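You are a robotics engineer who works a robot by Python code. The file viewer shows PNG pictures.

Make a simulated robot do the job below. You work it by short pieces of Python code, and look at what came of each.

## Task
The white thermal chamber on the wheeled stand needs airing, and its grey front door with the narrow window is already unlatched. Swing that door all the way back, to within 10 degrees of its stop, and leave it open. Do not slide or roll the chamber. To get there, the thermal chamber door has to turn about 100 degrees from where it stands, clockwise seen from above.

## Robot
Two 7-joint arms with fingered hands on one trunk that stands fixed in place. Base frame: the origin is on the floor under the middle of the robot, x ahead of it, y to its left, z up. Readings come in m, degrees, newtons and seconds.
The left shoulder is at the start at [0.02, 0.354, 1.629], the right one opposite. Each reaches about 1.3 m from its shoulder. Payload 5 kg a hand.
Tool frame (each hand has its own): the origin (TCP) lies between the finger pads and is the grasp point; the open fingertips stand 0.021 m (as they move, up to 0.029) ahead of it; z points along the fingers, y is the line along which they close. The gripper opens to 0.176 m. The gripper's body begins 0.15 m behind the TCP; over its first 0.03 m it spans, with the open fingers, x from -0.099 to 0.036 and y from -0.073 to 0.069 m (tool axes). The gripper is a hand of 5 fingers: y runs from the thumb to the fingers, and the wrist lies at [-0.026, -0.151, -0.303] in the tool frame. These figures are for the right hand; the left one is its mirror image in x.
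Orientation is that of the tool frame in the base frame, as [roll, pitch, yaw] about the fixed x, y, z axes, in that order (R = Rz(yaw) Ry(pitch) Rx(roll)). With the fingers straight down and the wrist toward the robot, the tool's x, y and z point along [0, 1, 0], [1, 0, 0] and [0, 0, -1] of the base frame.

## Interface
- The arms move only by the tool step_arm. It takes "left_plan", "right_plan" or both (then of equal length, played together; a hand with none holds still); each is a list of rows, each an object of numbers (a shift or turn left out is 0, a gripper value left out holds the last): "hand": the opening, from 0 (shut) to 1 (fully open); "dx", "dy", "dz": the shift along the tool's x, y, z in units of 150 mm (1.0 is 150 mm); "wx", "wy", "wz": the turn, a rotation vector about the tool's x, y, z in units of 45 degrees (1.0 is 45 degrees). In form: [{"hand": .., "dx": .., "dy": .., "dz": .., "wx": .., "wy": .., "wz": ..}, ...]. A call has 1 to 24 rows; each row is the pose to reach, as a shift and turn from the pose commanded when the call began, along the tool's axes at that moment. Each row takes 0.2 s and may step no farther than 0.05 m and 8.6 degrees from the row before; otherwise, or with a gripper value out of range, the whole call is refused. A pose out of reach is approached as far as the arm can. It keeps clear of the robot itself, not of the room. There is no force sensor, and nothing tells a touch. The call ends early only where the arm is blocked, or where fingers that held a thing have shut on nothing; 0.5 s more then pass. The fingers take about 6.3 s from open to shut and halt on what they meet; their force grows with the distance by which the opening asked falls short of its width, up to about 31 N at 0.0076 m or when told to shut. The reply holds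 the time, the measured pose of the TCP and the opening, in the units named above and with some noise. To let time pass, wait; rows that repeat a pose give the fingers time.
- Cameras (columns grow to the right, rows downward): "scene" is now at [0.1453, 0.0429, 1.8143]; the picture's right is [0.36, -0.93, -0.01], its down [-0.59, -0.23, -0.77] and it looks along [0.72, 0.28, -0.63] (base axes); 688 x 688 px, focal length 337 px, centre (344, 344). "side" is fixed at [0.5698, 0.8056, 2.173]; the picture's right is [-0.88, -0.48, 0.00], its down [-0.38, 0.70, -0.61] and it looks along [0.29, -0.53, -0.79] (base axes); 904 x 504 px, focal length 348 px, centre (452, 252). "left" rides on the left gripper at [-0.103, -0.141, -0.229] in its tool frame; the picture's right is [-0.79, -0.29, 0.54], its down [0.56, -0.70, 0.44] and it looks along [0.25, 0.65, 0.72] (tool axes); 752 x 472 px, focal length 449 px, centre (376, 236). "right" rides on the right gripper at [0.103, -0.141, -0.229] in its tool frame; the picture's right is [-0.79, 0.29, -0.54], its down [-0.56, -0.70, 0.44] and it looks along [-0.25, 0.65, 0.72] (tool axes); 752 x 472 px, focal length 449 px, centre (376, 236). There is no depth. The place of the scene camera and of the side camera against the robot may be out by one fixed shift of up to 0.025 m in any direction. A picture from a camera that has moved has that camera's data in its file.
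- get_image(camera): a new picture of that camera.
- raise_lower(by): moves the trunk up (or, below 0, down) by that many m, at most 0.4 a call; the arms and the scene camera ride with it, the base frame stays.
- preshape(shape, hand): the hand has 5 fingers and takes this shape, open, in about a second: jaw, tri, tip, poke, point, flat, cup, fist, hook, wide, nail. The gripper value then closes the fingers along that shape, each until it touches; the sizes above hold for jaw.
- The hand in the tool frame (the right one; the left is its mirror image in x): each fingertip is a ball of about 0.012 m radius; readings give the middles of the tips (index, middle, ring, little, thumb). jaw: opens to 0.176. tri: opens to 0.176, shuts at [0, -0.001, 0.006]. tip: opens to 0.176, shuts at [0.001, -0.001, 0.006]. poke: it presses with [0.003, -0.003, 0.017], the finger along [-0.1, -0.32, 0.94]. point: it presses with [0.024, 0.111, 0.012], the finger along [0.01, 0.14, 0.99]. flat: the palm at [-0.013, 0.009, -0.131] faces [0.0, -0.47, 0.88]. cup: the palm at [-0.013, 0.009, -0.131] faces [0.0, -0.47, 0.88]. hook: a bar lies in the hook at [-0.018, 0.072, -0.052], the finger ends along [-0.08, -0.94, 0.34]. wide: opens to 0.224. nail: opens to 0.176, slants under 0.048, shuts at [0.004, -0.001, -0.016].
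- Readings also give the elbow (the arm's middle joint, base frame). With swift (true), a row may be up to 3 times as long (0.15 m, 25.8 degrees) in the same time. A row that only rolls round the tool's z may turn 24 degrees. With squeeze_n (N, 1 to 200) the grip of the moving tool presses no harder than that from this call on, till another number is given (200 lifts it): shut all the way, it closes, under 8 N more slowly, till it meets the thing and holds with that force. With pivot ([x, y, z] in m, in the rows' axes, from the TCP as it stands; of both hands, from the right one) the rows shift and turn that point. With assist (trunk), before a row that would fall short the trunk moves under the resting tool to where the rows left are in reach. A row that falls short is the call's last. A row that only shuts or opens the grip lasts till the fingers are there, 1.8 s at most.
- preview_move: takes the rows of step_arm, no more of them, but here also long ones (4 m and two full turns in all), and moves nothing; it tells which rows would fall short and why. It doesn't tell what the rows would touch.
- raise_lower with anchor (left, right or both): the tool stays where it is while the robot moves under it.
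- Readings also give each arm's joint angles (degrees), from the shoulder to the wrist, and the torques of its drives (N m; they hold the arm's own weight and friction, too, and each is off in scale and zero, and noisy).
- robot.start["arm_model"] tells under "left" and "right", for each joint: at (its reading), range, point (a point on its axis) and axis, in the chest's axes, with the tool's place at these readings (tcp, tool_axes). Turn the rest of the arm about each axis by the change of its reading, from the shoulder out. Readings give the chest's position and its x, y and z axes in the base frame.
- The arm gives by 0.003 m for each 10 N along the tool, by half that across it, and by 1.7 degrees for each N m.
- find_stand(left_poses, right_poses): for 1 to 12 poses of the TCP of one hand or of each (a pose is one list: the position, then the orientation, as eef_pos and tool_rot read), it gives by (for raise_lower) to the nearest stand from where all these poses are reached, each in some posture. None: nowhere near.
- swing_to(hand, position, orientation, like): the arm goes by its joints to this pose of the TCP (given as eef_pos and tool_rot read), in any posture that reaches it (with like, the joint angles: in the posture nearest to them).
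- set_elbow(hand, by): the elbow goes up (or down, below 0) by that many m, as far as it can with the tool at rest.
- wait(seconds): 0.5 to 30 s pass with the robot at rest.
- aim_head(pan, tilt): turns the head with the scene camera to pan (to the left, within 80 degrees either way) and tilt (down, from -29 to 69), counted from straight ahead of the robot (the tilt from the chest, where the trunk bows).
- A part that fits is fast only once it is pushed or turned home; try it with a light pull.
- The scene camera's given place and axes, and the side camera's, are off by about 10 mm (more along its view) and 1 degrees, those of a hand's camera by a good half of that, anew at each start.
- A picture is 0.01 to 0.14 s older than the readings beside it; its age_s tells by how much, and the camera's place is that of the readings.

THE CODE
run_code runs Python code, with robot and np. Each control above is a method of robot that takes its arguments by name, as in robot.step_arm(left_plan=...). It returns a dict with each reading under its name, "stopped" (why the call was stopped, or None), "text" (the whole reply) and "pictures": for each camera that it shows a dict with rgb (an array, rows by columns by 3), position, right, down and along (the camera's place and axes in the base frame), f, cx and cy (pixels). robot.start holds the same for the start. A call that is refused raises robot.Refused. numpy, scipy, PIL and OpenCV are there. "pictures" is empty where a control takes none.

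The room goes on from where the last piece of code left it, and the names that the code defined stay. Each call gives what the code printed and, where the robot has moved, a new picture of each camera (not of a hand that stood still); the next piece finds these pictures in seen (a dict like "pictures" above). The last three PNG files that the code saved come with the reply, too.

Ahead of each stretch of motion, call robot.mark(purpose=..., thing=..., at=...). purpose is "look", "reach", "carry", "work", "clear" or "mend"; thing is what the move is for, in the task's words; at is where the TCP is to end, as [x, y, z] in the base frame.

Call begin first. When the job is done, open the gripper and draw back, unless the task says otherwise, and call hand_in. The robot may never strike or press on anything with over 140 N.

Request:
begin()

```text
The code runs in /workdir/runs/start0.
time: 0.0
left_eef_pos: [0.629, 0.6655, 1.2078]
left_tool_rot: [-179.8, -0.2, 90.0]
left_gripper_width: 0.1757
left_shape: jaw
left_fingertips: [[-0.0111, 0.0997, 0.0058], [0.0187, 0.1002, 0.0064], [0.0479, 0.1014, 0.0006], [0.075, 0.0977, -0.0319], [0.0, -0.1014, 0.0039]]
left_joint angles: [2.5, 41.9, 20.7, 117.2, 45.5, -88.4, 4.0]
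left_joint torques: [35.49, 41.26, 21.7, 23.45, -0.36, 5.24, 0.35]
left_elbow: [0.0696, 0.6951, 1.2673]
right_eef_pos: [0.559, 0.0535, 1.186]
right_tool_rot: [-179.9, -0.1, 89.9]
right_gripper_width: 0.1758
right_shape: jaw
right_fingertips: [[0.0104, 0.1002, 0.0064], [-0.0192, 0.0996, 0.007], [-0.0478, 0.1014, -0.0003], [-0.075, 0.0978, -0.0323], [0.0005, -0.1008, 0.0037]]
right_joint angles: [33.0, 1.5, -58.9, 119.9, -3.6, -116.1, 57.4]
right_joint torques: [30.05, -13.28, 22.43, 28.48, -3.96, 2.97, 0.37]
right_elbow: [0.3113, -0.3389, 1.2197]
trunk travel left (down, up): [-0.786, 0.015]
chest position: [0.0225, -0.0, 1.6279]
chest axes: [[0.9999, 0.0, -0.014], [0.0, 1.0, -0.0002], [0.014, 0.0002, 0.9999]]
head pan, tilt: [21.2, 38.5]
at 0 s; pictures: scene, right, left, side
```

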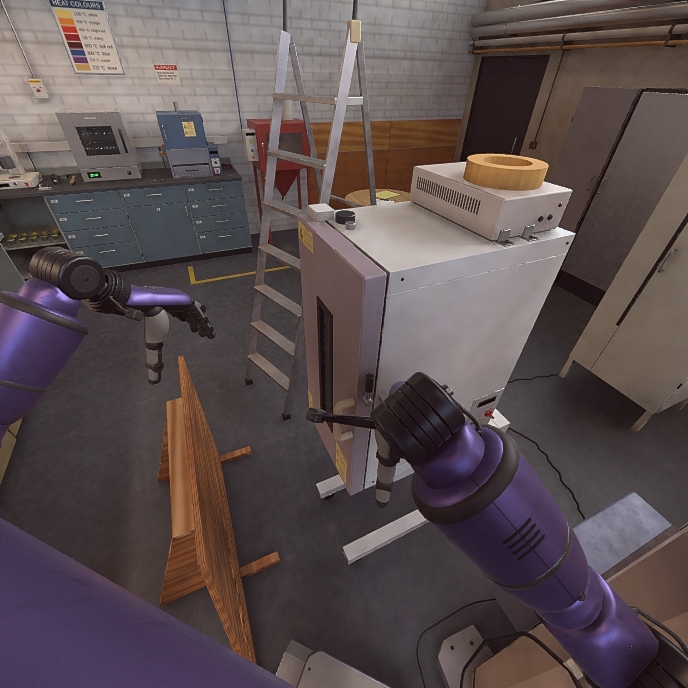

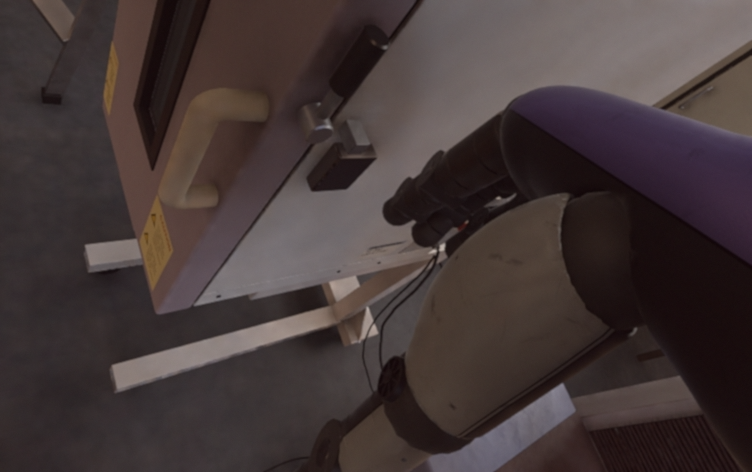

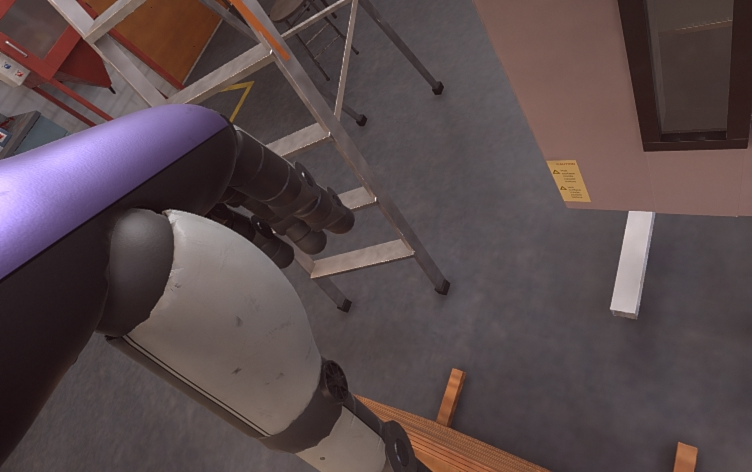

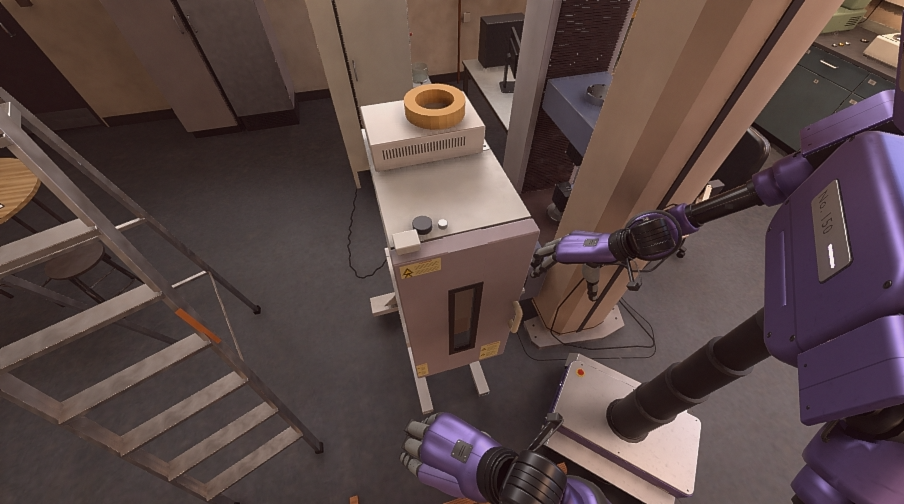

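```python
from PIL import Image
import json, pickle
S=robot.start
print(S.keys())
P0=S['pictures']
for k,p in P0.items():
    print(k,{a:(b if a!='rgb' else b.shape) for a,b in p.items()})
    Image.fromarray(p['rgb']).save(f'/workdir/runs/start0/s0_{k}.png')
print(S['arm_model'])
def crop(p,box,scale,name):
    im=Image.fromarray(p['rgb']).crop(box)
    im=im.resize((im.width*scale,im.height*scale),Image.BICUBIC)
    im.save(name)
crop(P0['scene'],(270,180,450,520),4,'c1.png')
crop(P0['side'],(360,190,570,430),5,'c2.png')
crop(P0['right'],(80,0,440,330),3,'c3.png')
```

```text
dict_keys(['stopped', 'text', 'time', 'left_eef_pos', 'left_tool_rot', 'left_gripper_width', 'left_shape', 'left_fingertips', 'left_joint angles', 'left_joint torques', 'left_elbow', 'right_eef_pos', 'right_tool_rot', 'right_gripper_width', 'right_shape', 'right_fingertips', 'right_joint angles', 'right_joint torques', 'right_elbow', 'trunk travel left (down, up)', 'chest position', 'chest axes', 'head pan, tilt', 'pictures', 'arm_model'])
scene {'position': array([0.1453, 0.0429, 1.8143]), 'right': array([ 0.3621, -0.9321, -0.005 ]), 'down': array([-0.5911, -0.2255, -0.7744]), 'along': array([ 0.7207,  0.2834, -0.6326]), 'f': 337.4, 'cx': 344.0, 'cy': 344.0, 'age_s': 0.024, 'rgb': (688, 688, 3)}
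right {'position': array([0.4176, 0.1571, 1.416 ]), 'right': array([ 0.2862, -0.7937,  0.5368]), 'down': array([-0.7054, -0.5537, -0.4426]), 'along': array([ 0.6485, -0.252 , -0.7183]), 'f': 449.1, 'cx': 376.0, 'cy': 236.0, 'age_s': 0.044, 'rgb': (472, 752, 3)}
left {'position': array([0.4903, 0.5613, 1.4367]), 'right': array([-0.287 , -0.7901, -0.5416]), 'down': array([-0.7047,  0.5571, -0.4393]), 'along': array([ 0.6488,  0.2555, -0.7167]), 'f': 449.1, 'cx': 376.0, 'cy': 236.0, 'age_s': 0.038, 'rgb': (472, 752, 3)}
side {'position': array([0.5698, 0.8056, 2.173 ]), 'right': array([-0.8768, -0.4809,  0.    ]), 'down': array([-0.3815,  0.6956, -0.6088]), 'along': array([ 0.2928, -0.5338, -0.7933]), 'f': 348.5, 'cx': 452.0, 'cy': 252.0, 'age_s': 0.038, 'rgb': (504, 904, 3)}
{'left': {'at': [2.47, 41.85, 20.75, 117.24, 45.45, -88.35, 3.96], 'range': [[-66.0, 170.0], [-23.0, 147.0], [-147.0, 147.0], [2.0, 144.0], [-164.0, 164.0], [-115.0, 115.0], [-172.0, 172.0]], 'point': [[-0.0033, 0.2681, 0.0004], [-0.0033, 0.3538, 0.0005], [0.0031, 0.4538, -0.1109], [0.0519, 0.6967, -0.3601], [0.1865, 0.7125, -0.2913], [0.4367, 0.6902, -0.104], [0.4709, 0.6904, -0.147]], 'axis': [[0.0, -1.0, -0.0002], [0.9984, 0.0, 0.0574], [-0.0428, -0.6673, 0.7435], [0.3895, -0.6965, -0.6027], [-0.7984, 0.0709, -0.5979], [-0.054, -0.9975, -0.0461], [-0.6224, -0.0025, 0.7827]], 'slides': [False, False, False, False, False, False, False], 'tcp': [0.5952, 0.6649, -0.4027], 'tool_axes': [[-0.0001, 1.0, 0.0031], [0.9997, 0.0, 0.026], [0.026, 0.0031, -0.9997]]}, 'right': {'at': [33.03, 1.46, -58.87, 119.87, -3.57, -116.14, 57.37], 'range': [[-66.0, 170.0], [-23.0, 147.0], [-147.0, 147.0], [2.0, 144.0], [-164.0, 164.0], [-115.0, 115.0], [-172.0, 172.0]], 'point': [[-0.0033, -0.2687, 0.0003], [-0.0033, -0.3544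, 0.0003], [0.0801, -0.3582, -0.124], [0.2909, -0.3356, -0.4042], [0.3323, -0.2095, -0.3302], [0.3654, 0.027, -0.1273], [0.3996, 0.027, -0.1703]], 'axis': [[0.0, -1.0, -0.0002], [-0.8305, 0.0001, -0.5571], [0.5569, -0.0254, -0.8302], [0.7035, -0.5169, 0.4877], [0.1055, 0.7546, 0.6476], [0.6585, -0.541, 0.5232], [0.6224, 0.0007, -0.7827]], 'slides': [False, False, False, False, False, False, False], 'tcp': [0.524, 0.0536, -0.4259], 'tool_axes': [[0.0013, 1.0, 0.0019], [0.9997, -0.0013, 0.0261], [0.0261, 0.0019, -0.9997]]}}
at 0 s; pictures: c1.png, c2.png, c3.png
```

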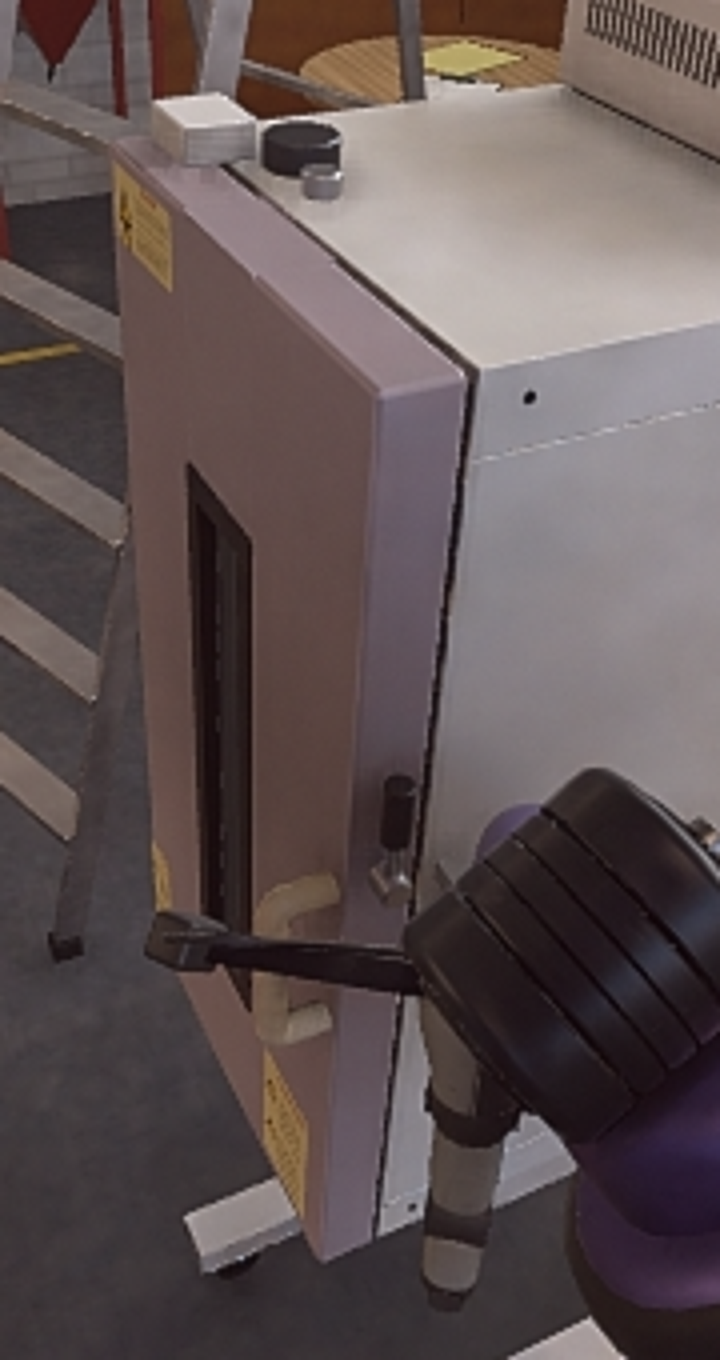

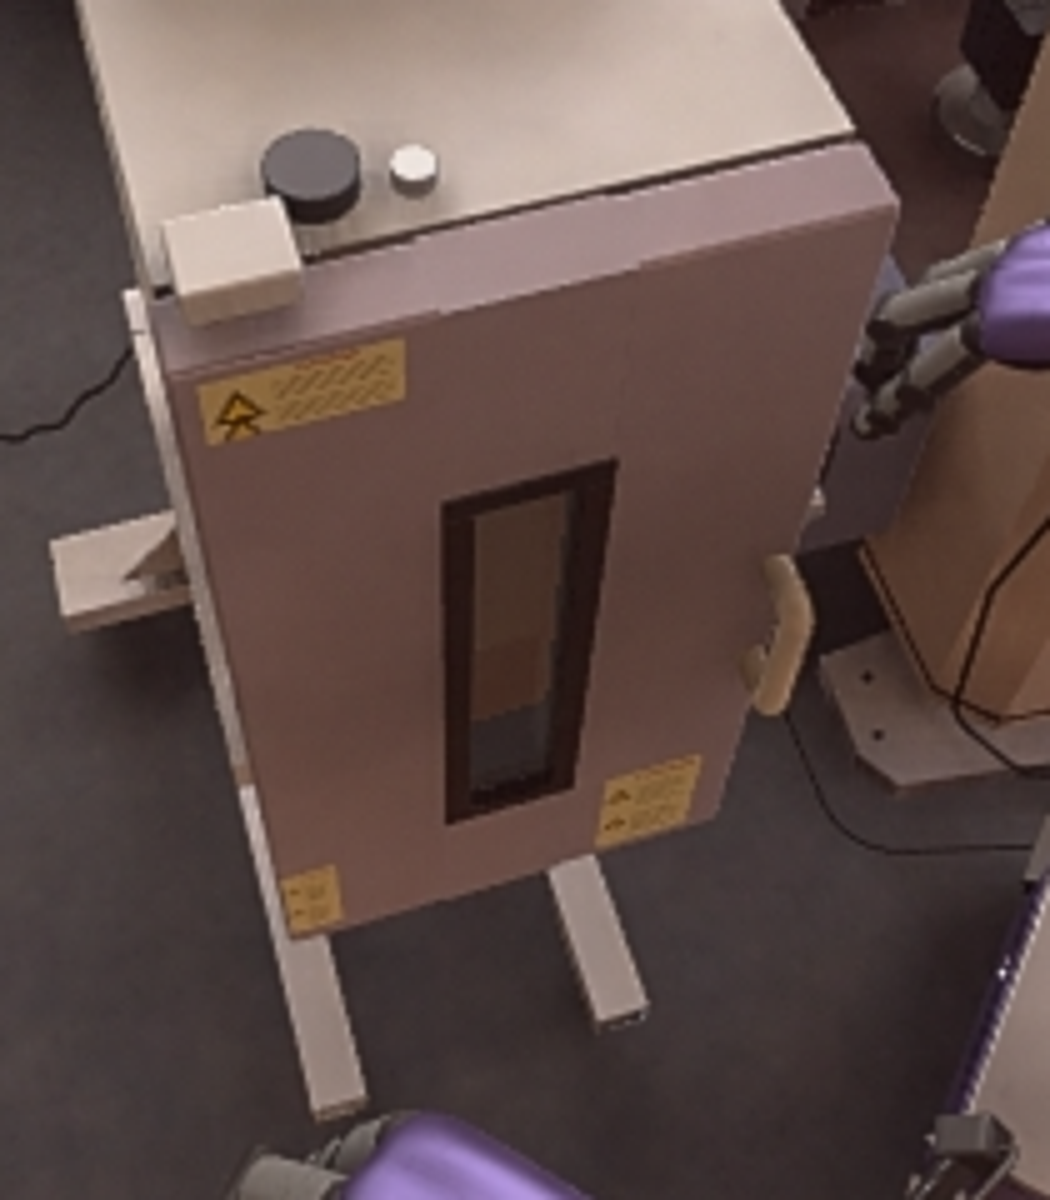

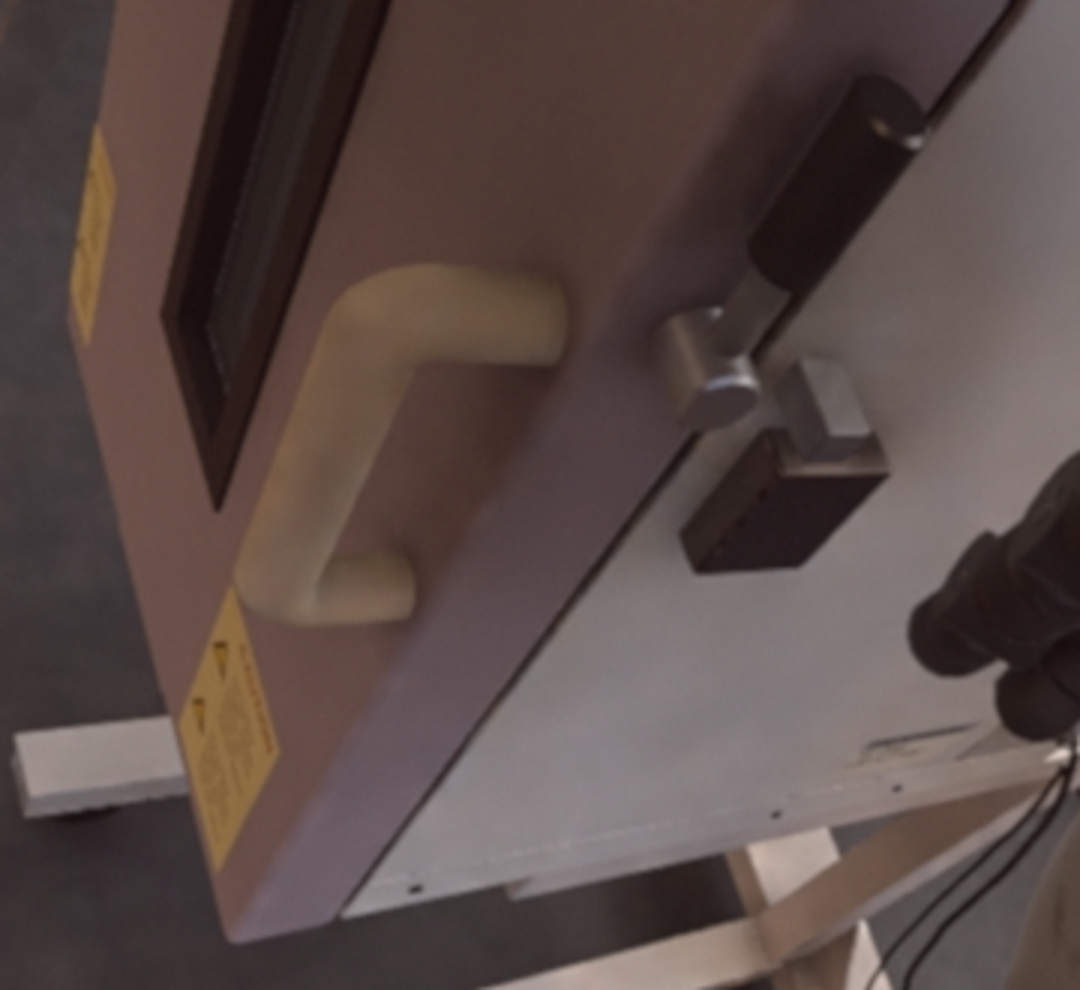

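```python
def ray(p,uv):
    d=p['along']+p['right']*(uv[0]-p['cx'])/p['f']+p['down']*(uv[1]-p['cy'])/p['f']
    return np.array(p['position']),d/np.linalg.norm(d)
def proj(p,X):
    d=np.array(X)-p['position']
    z=d@p['along']
    return np.array([p['cx']+p['f']*(d@p['right'])/z,p['cy']+p['f']*(d@p['down'])/z])
def tri(obs):
    A=np.zeros((3,3));b=np.zeros(3)
    for p,uv in obs:
        o,d=ray(p,uv);M=np.eye(3)-np.outer(d,d);A+=M;b+=M@o
    X=np.linalg.solve(A,b)
    return X,[np.round(proj(p,X)-uv,1) for p,uv in obs]
sc=lambda x,y:('scene',(270+x/4,180+y/4))
sd=lambda x,y:('side',(360+x/5,190+y/5))
rt=lambda x,y:('right',(80+x/3,y/3))
lf=lambda x,y:('left',(x,y))
pts={
'top_front_near':[sc(378,397),sd(897,208)],
'top_back_near':[sc(466,376),sd(862,143)],
'top_front_far':[sc(112,145),sd(170,375)],
'bot_front_near':[sc(322,1262),sd(718,818),rt(232,942)],
'bot_front_far':[sd(292,940),rt(68,320),lf(567,207)],
'win_tf':[sc(190,462),sd(441,502)],
'win_tn':[sc(252,540),sd(618,457)],
'win_bn':[sc(252,1010),sd(574,789),rt(218,512),lf(749,149)],
'win_bf':[sd(446,826),rt(163,315),lf(643,151)],
'h_top':[sc(335,888),rt(560,322),sd(770,570)],
'h_bot':[sc(328,1020),rt(408,588),sd(750,665)],
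'knob':[sc(302,134),sd(311,163)],
'knob2':[sc(322,172),sd(413,162)],
'body_corner':[sc(478,371),sd(855,130)],
'foot_far':[sc(200,1248),sd(367,1098),rt(25,795),lf(637,312)],
}
for k,v in pts.items():
    X,e=tri([(P0[c],np.array(uv)) for c,uv in v]);print(k,np.round(X,3),e)
crop(P0['left'],(520,0,752,330),4,'c1.png')
crop(P0['scene'],(285,190,375,250),10,'c2.png')
crop(P0['side'],(380,205,460,285),10,'c3.png')
```

```text
top_front_near [0.654 0.206 1.524] [array([-1.5,  1.3]), array([-0.3, -1.4])]
top_back_near [0.684 0.174 1.525] [array([-1.4,  1.3]), array([-0.2, -1.3])]
top_front_far [0.907 0.466 1.525] [array([-0.2,  0.2]), array([-0.1, -0.3])]
bot_front_near [0.652 0.205 0.747] [array([5.1, 0.9]), array([-0.4, -2.6]), array([-20.5,  -2.6])]
bot_front_far [0.927 0.464 0.719] [array([-2.4, -2.4]), array([-7.6, -2.1]), array([6.9, 1.7])]
win_tf [0.816 0.38  1.364] [array([-0.4,  0.3]), array([-0.1, -0.5])]
win_tn [0.745 0.308 1.366] [array([-0.8,  0.6]), array([-0.2, -0.8])]
win_bn [0.753 0.305 0.9  ] [array([4.8, 1. ]), array([-2. , -2.3]), array([-20.1,  -8.5]), array([9.5, 2.6])]
win_bf [0.833 0.371 0.885] [array([-2.9, -3.3]), array([-11.2,  -1.9]), array([9.6, 2. ])]
h_top [0.666 0.211 1.178] [array([4.4, 2.1]), array([-31.4, -12. ]), array([-0.1, -4.1])]
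h_bot [0.663 0.213 1.049] [array([4.2, 1.5]), array([-28.2,  -5.8]), array([-0.6, -4.3])]
knob [0.909 0.338 1.546] [array([-0.4,  0.4]), array([-0.1, -0.5])]
knob2 [0.868 0.31  1.54 ] [array([-0.3,  0.3]), array([-0.1, -0.4])]
body_corner [0.69  0.17  1.526] [array([-1.1,  1. ]), array([-0.1, -1. ])]
foot_far [0.889 0.438 0.178] [array([ 5.7, -0.1]), array([-0.7, -1.7]), array([-13.1,  -5.3]), array([3.1, 4.8])]
at 0 s; pictures: c1.png, c2.png, c3.png
```

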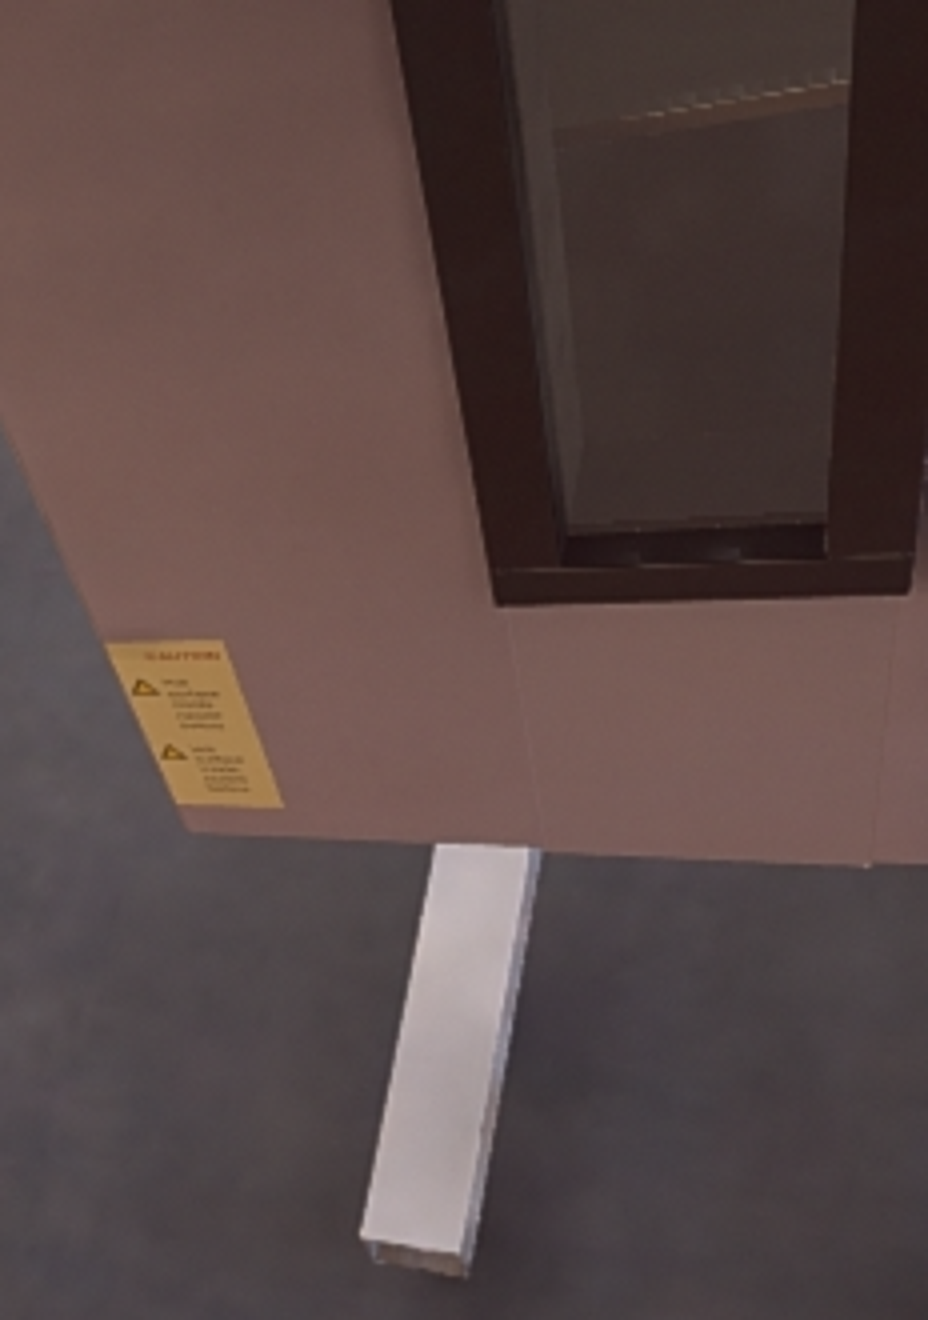

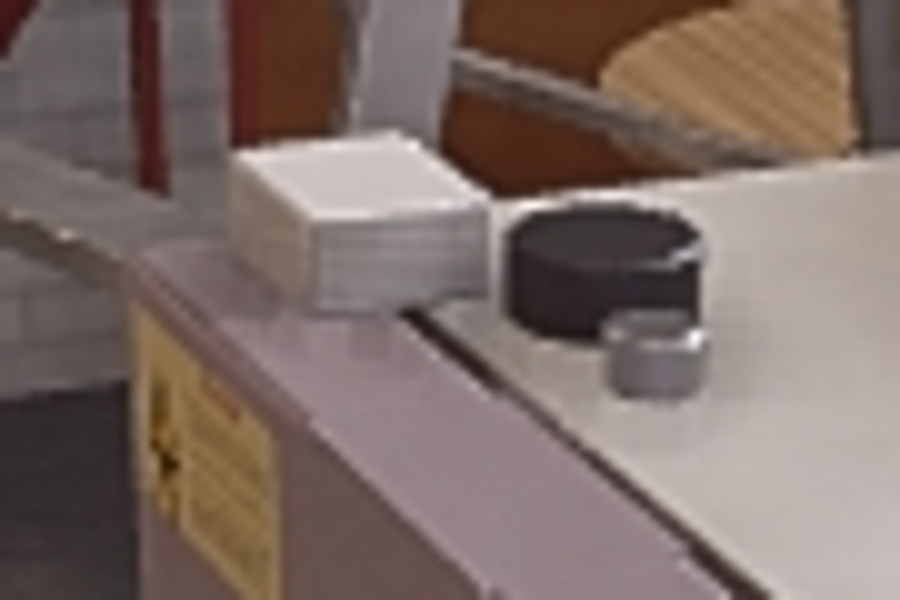

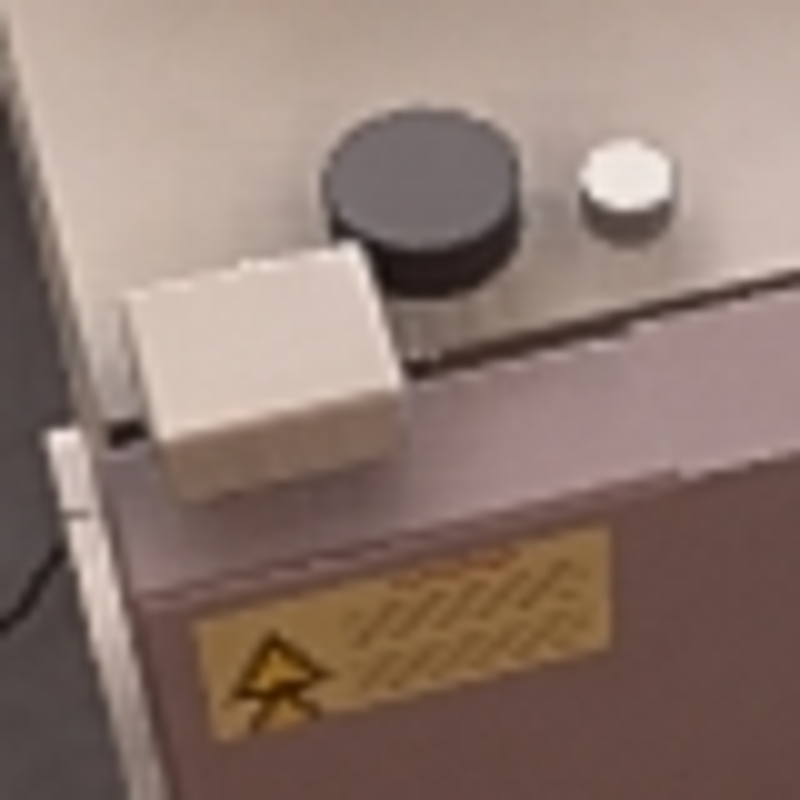

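```python
from scipy.spatial.transform import Rotation as Rot
from PIL import ImageDraw
def Rm(rpy): return Rot.from_euler('xyz',rpy,degrees=True).as_matrix()
def tips(S,h):
    return np.array(S[h+'_eef_pos'])+np.array(S[h+'_fingertips'])@Rm(S[h+'_tool_rot']).T
def cropm(p,box,scale,X,rad=0.012,gain=1.0):
    a=np.clip(p['rgb'].astype(float)*gain,0,255).astype(np.uint8)
    im=Image.fromarray(a).crop(box)
    im=im.resize((im.width*scale,im.height*scale),Image.BICUBIC)
    d=ImageDraw.Draw(im)
    for x in X:
        z=(np.array(x)-p['position'])@p['along']
        if z<=0: continue
        u=(proj(p,x)-np.array(box[:2]))*scale; r=rad*p['f']/z*scale
        d.ellipse([u[0]-r,u[1]-r,u[0]+r,u[1]+r],outline=(0,255,0))
    return im
def hcat(ims,name):
    W=sum(i.width for i in ims);H=max(i.height for i in ims)
    o=Image.new('RGB',(W,H));x=0
    for i in ims:o.paste(i,(x,0));x+=i.width
    o.save(name)
TL=tips(S,'left');TR=tips(S,'right');T=np.vstack([TL,TR])
hcat([cropm(P0['scene'],(130,290,230,400),7,T,gain=1.8),cropm(P0['scene'],(350,420,420,530),7,T,gain=1.8)],'c1.png')
hcat([cropm(P0['side'],(390,405,460,504),7,T,gain=1.8),cropm(P0['side'],(515,225,615,315),7,T,gain=1.8)],'c2.png')
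hcat([cropm(P0['left'],(220,150,380,300),4,T,gain=1.8),cropm(P0['right'],(360,130,520,280),4,T,gain=1.8)],'c3.png')
```

```text
at 0 s; pictures: c1.png, c2.png, c3.png
```

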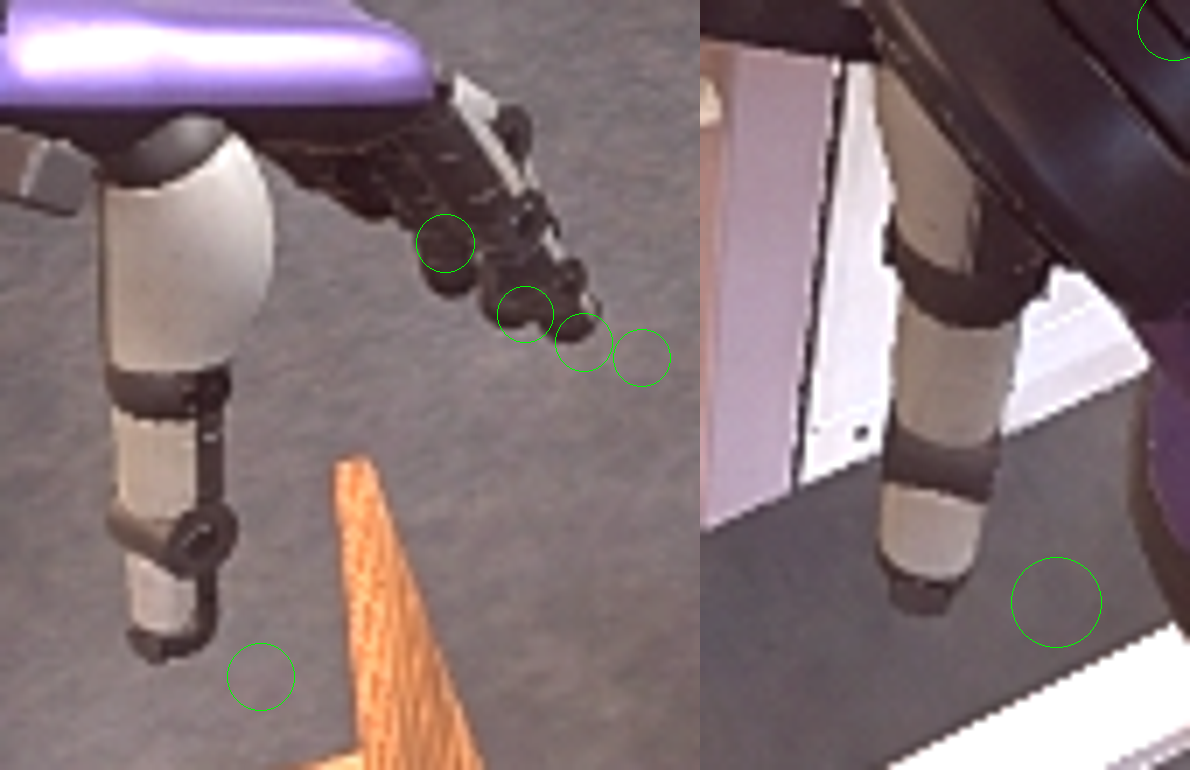

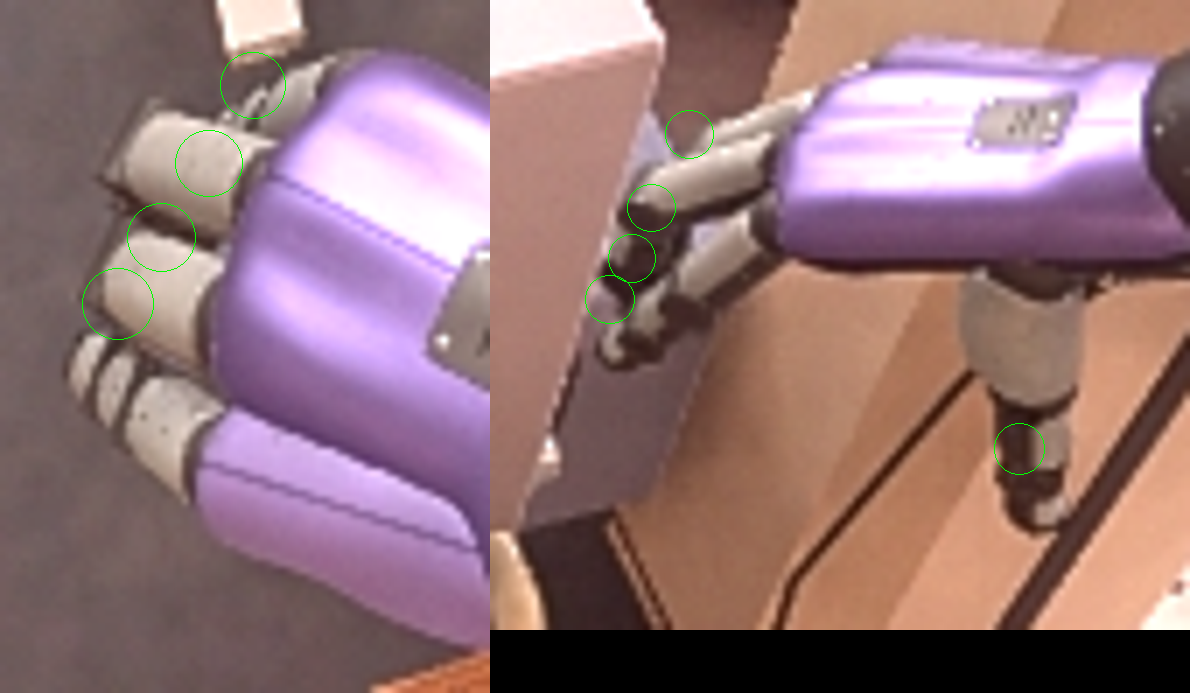

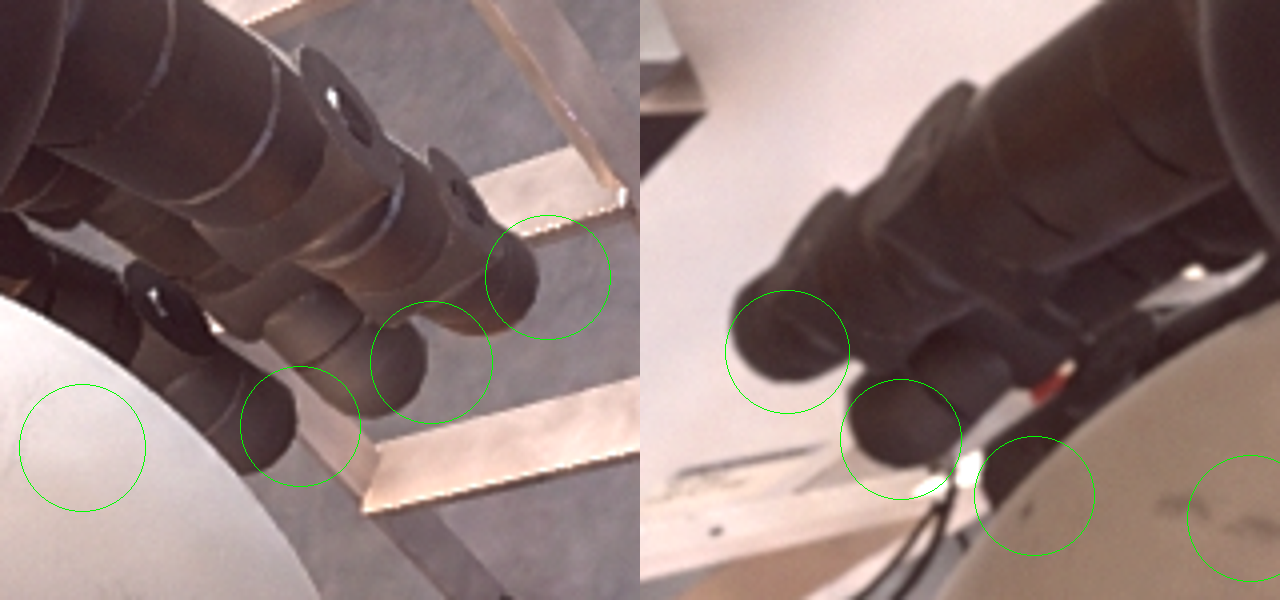

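```python
from scipy.optimize import least_squares
known=[('scene',TL[4],(130+168/7,290+632/7)),('scene',TL[0],(130+570/7,290+312/7)),('scene',TL[1],(130+515/7,290+300/7)),('scene',TL[2],(130+450/7,290+268/7)),
('scene',TR[4],(350+222/7,420+570/7)),
('side',TR[0],(515+132/7,225+345/7)),('side',TR[4],(515+545/7,225+507/7)),
('left',TL[0],(220+480/4,150+277/4)),('left',TL[1],(220+370/4,150+360/4)),('left',TL[2],(220+240/4,150+417/4)),
('right',TR[0],(360+150/4,130+322/4)),('right',TR[1],(360+265/4,130+410/4))]
pts['lab_bn']=[sd(342,917),rt(88,345),lf(520+284/4,808/4)]
pts['lab_tn']=[sd(333,865),rt(116,190),lf(520+223/4,640/4)]
pts['lab2_tn']=[sd(701,755),rt(280,752),sc(307,1130)]
pts['lab2_bn']=[sd(686,820),rt(217,872),sc(307,1224)]
pts['lab2_bf']=[sd(597,847),rt(180,715),sc(265,1145)]
pts['screw']=[sc(412,1207),rt(416,889)]
pts['win_bn']=[sc(252,1010),sd(574,789),rt(218,512),lf(520+909/4,593/4)]
pts['win_bf']=[sd(446,826),rt(163,315),lf(520+497/4,606/4)]
pts['foot_far']=[sc(200,1248),sd(367,1098),rt(25,795),lf(520+462/4,1254/4)]
pts['foot_far2']=[sc(184,1216),sd(313,1111),rt(14,735),lf(520+361/4,1237/4)]
pts['foot_near']=[('scene',(343,547)),sd(598,1020),('right',(111,366))]
pts['ladder_foot']=[sc(65,948),('side',(319,448)),('right',(51,96)),lf(443,287)]
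cams=['scene','side','left','right']
def corr(p,c):
    q=dict(p);B=np.array([p['right'],p['down'],p['along']]).T
    q['position']=p['position']+B@c[:3]
    B2=B@Rot.from_rotvec(c[3:]).as_matrix()
    q['right'],q['down'],q['along']=B2.T
    return q
names=list(pts)
X0=np.array([tri([(P0[c],np.array(uv)) for c,uv in pts[k]])[0] for k in names])
def res(v):
    C=v[:24].reshape(4,6);X=dict(zip(names,v[26:].reshape(-1,3)));ang,off=v[24:26]
    Q={c:corr(P0[c],C[i]) for i,c in enumerate(cams)}
    r=[]
    for k in names:
        w=0.3 if k in('h_top','h_bot','ladder_foot') else 1
        for c,uv in pts[k]: r+=list((proj(Q[c],X[k])-uv)*w/0.8)
    for c,x,uv in known: r+=list((proj(Q[c],x)-uv)/(1.5 if c in('scene','side') else 2.5))
    for i in range(4):
        r+=list(C[i,:3]/(0.018 if i<2 else 0.005));r+=list(C[i,3:]/np.radians(0.9 if i<2 else 0.5))
    n=np.array([-np.sin(ang),np.cos(ang),0])
    for k in ['top_front_near','top_front_far','bot_front_near','bot_front_far','lab_bn','lab_tn','lab2_tn','lab2_bn','lab2_bf']:
        r.append((X[k]@n-off)/0.002)
    for a,b in [('top_front_near','bot_front_near'),('top_front_far','bot_front_far'),('win_tf','win_bf'),('win_tn','win_bn'),('h_top','h_bot')]:
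        r+=list((X[a]-X[b])[:2]/0.002)
    for a,b in [('top_front_near','top_front_far'),('bot_front_near','bot_front_far'),('win_tf','win_tn'),('win_bf','win_bn'),('foot_far','foot_near'),('foot_far','foot_far2')]:
        r.append((X[a]-X[b])[2]/0.002)
    return np.array(r)
v0=np.concatenate([np.zeros(24),[np.radians(45),-0.31],X0.ravel()])
sol=least_squares(res,v0,loss='soft_l1')
C=sol.x[:24].reshape(4,6);CC=dict(zip(cams,C));XX=dict(zip(names,sol.x[26:].reshape(-1,3)))
print(np.round(C[:,:3],4),np.round(np.degrees(C[:,3:]),2),np.degrees(sol.x[24]),sol.x[25],sol.cost)
Q0={c:corr(P0[c],CC[c]) for c in cams}
for k in names: print(k,np.round(XX[k],3),[np.round(proj(Q0[c],XX[k])-uv,1).tolist() for c,uv in pts[k]])
for c,x,uv in known: print(c,np.round(proj(Q0[c],x)-uv,1))
for c in cams: print(c,Q0[c]['position']-P0[c]['position'])
```

```text
[[ 0.0178  0.0117 -0.0082]
 [ 0.0001 -0.007   0.0007]
 [ 0.0091  0.0016 -0.007 ]
 [-0.0016  0.0067 -0.0007]] [[ 0.23  0.85 -1.28]
 [ 0.61 -0.48 -0.87]
 [ 0.25  0.65 -0.32]
 [ 0.16  0.06 -0.22]] 46.31414473861016 -0.3573909492946719 20.136391088497604
top_front_near [0.668 0.181 1.516] [[0.1, 0.3], [0.4, -0.1]]
top_back_near [0.701 0.15  1.518] [[-0.1, 0.1], [-0.0, -0.3]]
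top_front_far [0.926 0.451 1.515] [[-0.1, -0.5], [0.1, 0.4]]
bot_front_near [0.667 0.18  0.719] [[-0.1, 0.5], [-0.5, -0.2], [-0.3, -0.3]]
bot_front_far [0.926 0.451 0.719] [[0.2, 0.4], [0.3, -0.9], [0.6, 0.5]]
win_tf [0.834 0.358 1.35 ] [[-0.2, -0.2], [0.0, -0.2]]
win_tn [0.763 0.284 1.35 ] [[-0.1, 0.4], [-0.4, -0.2]]
win_bn [0.764 0.284 0.883] [[-0.2, 0.9], [-0.5, -0.2], [0.0, -0.3], [0.2, 0.1]]
win_bf [0.835 0.358 0.883] [[-0.3, -0.3], [-0.2, 0.2], [0.0, -0.2]]
h_top [0.68  0.19  1.166] [[0.6, 0.2], [-0.8, -0.2], [0.4, -2.1]]
h_bot [0.68  0.19  1.031] [[0.3, -0.2], [-0.3, 0.3], [-1.0, -2.3]]
knob [0.93  0.321 1.538] [[0.0, -0.0], [0.0, 0.0]]
knob2 [0.888 0.291 1.533] [[0.2, -0.2], [0.0, 0.3]]
body_corner [0.707 0.145 1.519] [[0.1, -0.1], [0.0, 0.2]]
foot_far [0.906 0.412 0.133] [[0.3, 1.5], [-0.1, -0.3], [0.1, -0.0], [-0.4, 0.2]]
lab_bn [0.896 0.422 0.747] [[-0.0, 0.1], [-0.2, 0.7], [-0.3, -1.0]]
lab_tn [0.896 0.421 0.865] [[0.2, -0.2], [0.1, 0.1], [-0.2, -0.0]]
lab2_tn [0.689 0.204 0.871] [[0.0, -0.0], [-0.1, -0.1], [0.5, 0.1]]
lab2_bn [0.687 0.203 0.734] [[-0.2, 0.3], [0.4, 0.2], [-0.6, -0.2]]
lab2_bf [0.744 0.263 0.74 ] [[-0.5, -0.2], [0.0, 0.5], [-0.1, -1.8]]
screw [0.72  0.122 0.761] [[-0.0, 0.0], [0.0, -0.0]]
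foot_far2 [0.948 0.454 0.133] [[0.3, -0.6], [0.3, 0.2], [-0.2, -0.2], [0.3, -0.1]]
foot_near [0.718 0.214 0.133] [[-0.1, -0.1], [0.5, 0.5], [0.2, -0.1]]
ladder_foot [1.363 0.869 0.013] [[0.5, -1.4], [0.2, 0.1], [-0.5, 0.9], [-0.4, -0.4]]
scene [ 0.4 -1.1]
scene [-0.4  1. ]
scene [-0.7  0.4]
scene [0.3 0.8]
scene [ 0.5 -1.4]
side [1.1 0.5]
side [ 0.8 -0.2]
left [0.8 0.2]
left [-0.3  0.2]
left [0.  1.5]
right [0.9 0.4]
right [0.4 0.5]
scene [-0.00639605 -0.02157902 -0.00399139]
side [ 0.00280598 -0.00524666  0.0036786 ]
left [-0.00828562 -0.00813259 -0.00061983]
right [-0.00562578 -0.00225721 -0.00330184]
at 0 s; pictures: none, as the robot has not moved
```

```python
ang=sol.x[24];u=np.array([np.cos(ang),np.sin(ang),0]);n=np.array([-np.sin(ang),np.cos(ang),0]);ez=np.array([0,0,1.])
O=XX['top_front_near'].copy();O[2]=0
D=lambda a,b,z:O+a*u+b*n+z*ez
toD=lambda X:np.round([(X-O)@u,(X-O)@n,X[2]],4)
def onplane(p,uv,nrm,X):
    o,d=ray(p,uv);return o+d*((X-o)@nrm)/(d@nrm)
for k in names: print(k,toD(XX[k]))
# hinge leaf seen in side cam
for z in (1.48,1.44,1.40,1.35): print(z,toD(onplane(Q0['side'],(386.5,248.5),ez,ez*z)))
print('gap far end',toD(onplane(Q0['side'],(390.3,249),ez,ez*1.517)))
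def cg(p,box,scale,gain=1.0,gam=1.0):
    a=(np.clip((p['rgb']/255.)**gam*gain,0,1)*255).astype(np.uint8)
    im=Image.fromarray(a).crop(box)
    return im.resize((im.width*scale,im.height*scale),Image.BICUBIC)
cg(P0['right'],(140,70,300,230),7,2.0).save('c1.png')
hcat([cg(P0['scene'],(325,385,370,450),14,1.8),cg(P0['side'],(495,285,535,345),14,1.6)],'c2.png')
cg(P0['side'],(372,230,442,390),8,1.4).save('c3.png')
```

```text
top_front_near [0.     0.     1.5157]
top_back_near [-1.0000e-04 -4.5700e-02  1.5176e+00]
top_front_far [ 3.7310e-01 -4.0000e-04  1.5152e+00]
bot_front_near [-1.600e-03 -4.000e-04  7.192e-01]
bot_front_far [ 3.735e-01 -3.000e-04  7.190e-01]
win_tf [0.2427 0.0019 1.3496]
win_tn [0.1397 0.0019 1.3503]
win_bn [0.1399 0.0017 0.8827]
win_bf [0.2429 0.0019 0.8828]
h_top [ 0.0142 -0.0024  1.1655]
h_bot [ 0.0142 -0.0022  1.0312]
knob [ 0.2815 -0.0933  1.5379]
knob2 [ 0.2315 -0.0834  1.5326]
body_corner [ 6.0000e-04 -5.2900e-02  1.5187e+00]
foot_far [ 0.3313 -0.0126  0.1331]
lab_bn [0.3309 0.0014 0.7474]
lab_tn [0.3309 0.001  0.8649]
lab2_tn [3.030e-02 6.000e-04 8.712e-01]
lab2_bn [0.029  0.0011 0.7345]
lab2_bf [0.1114 0.0013 0.7398]
screw [-0.0076 -0.0783  0.7614]
foot_far2 [ 0.3902 -0.0137  0.1328]
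foot_near [ 0.0581 -0.0132  0.133 ]
ladder_foot [ 0.9771 -0.0279  0.0133]
1.48 [ 0.3813 -0.085   1.48  ]
1.44 [ 0.3812 -0.1184  1.44  ]
1.4 [ 0.3812 -0.1518  1.4   ]
1.35 [ 0.3812 -0.1935  1.35  ]
gap far end [ 0.3727 -0.05    1.517 ]
at 0 s; pictures: c1.png, c2.png, c3.png
```

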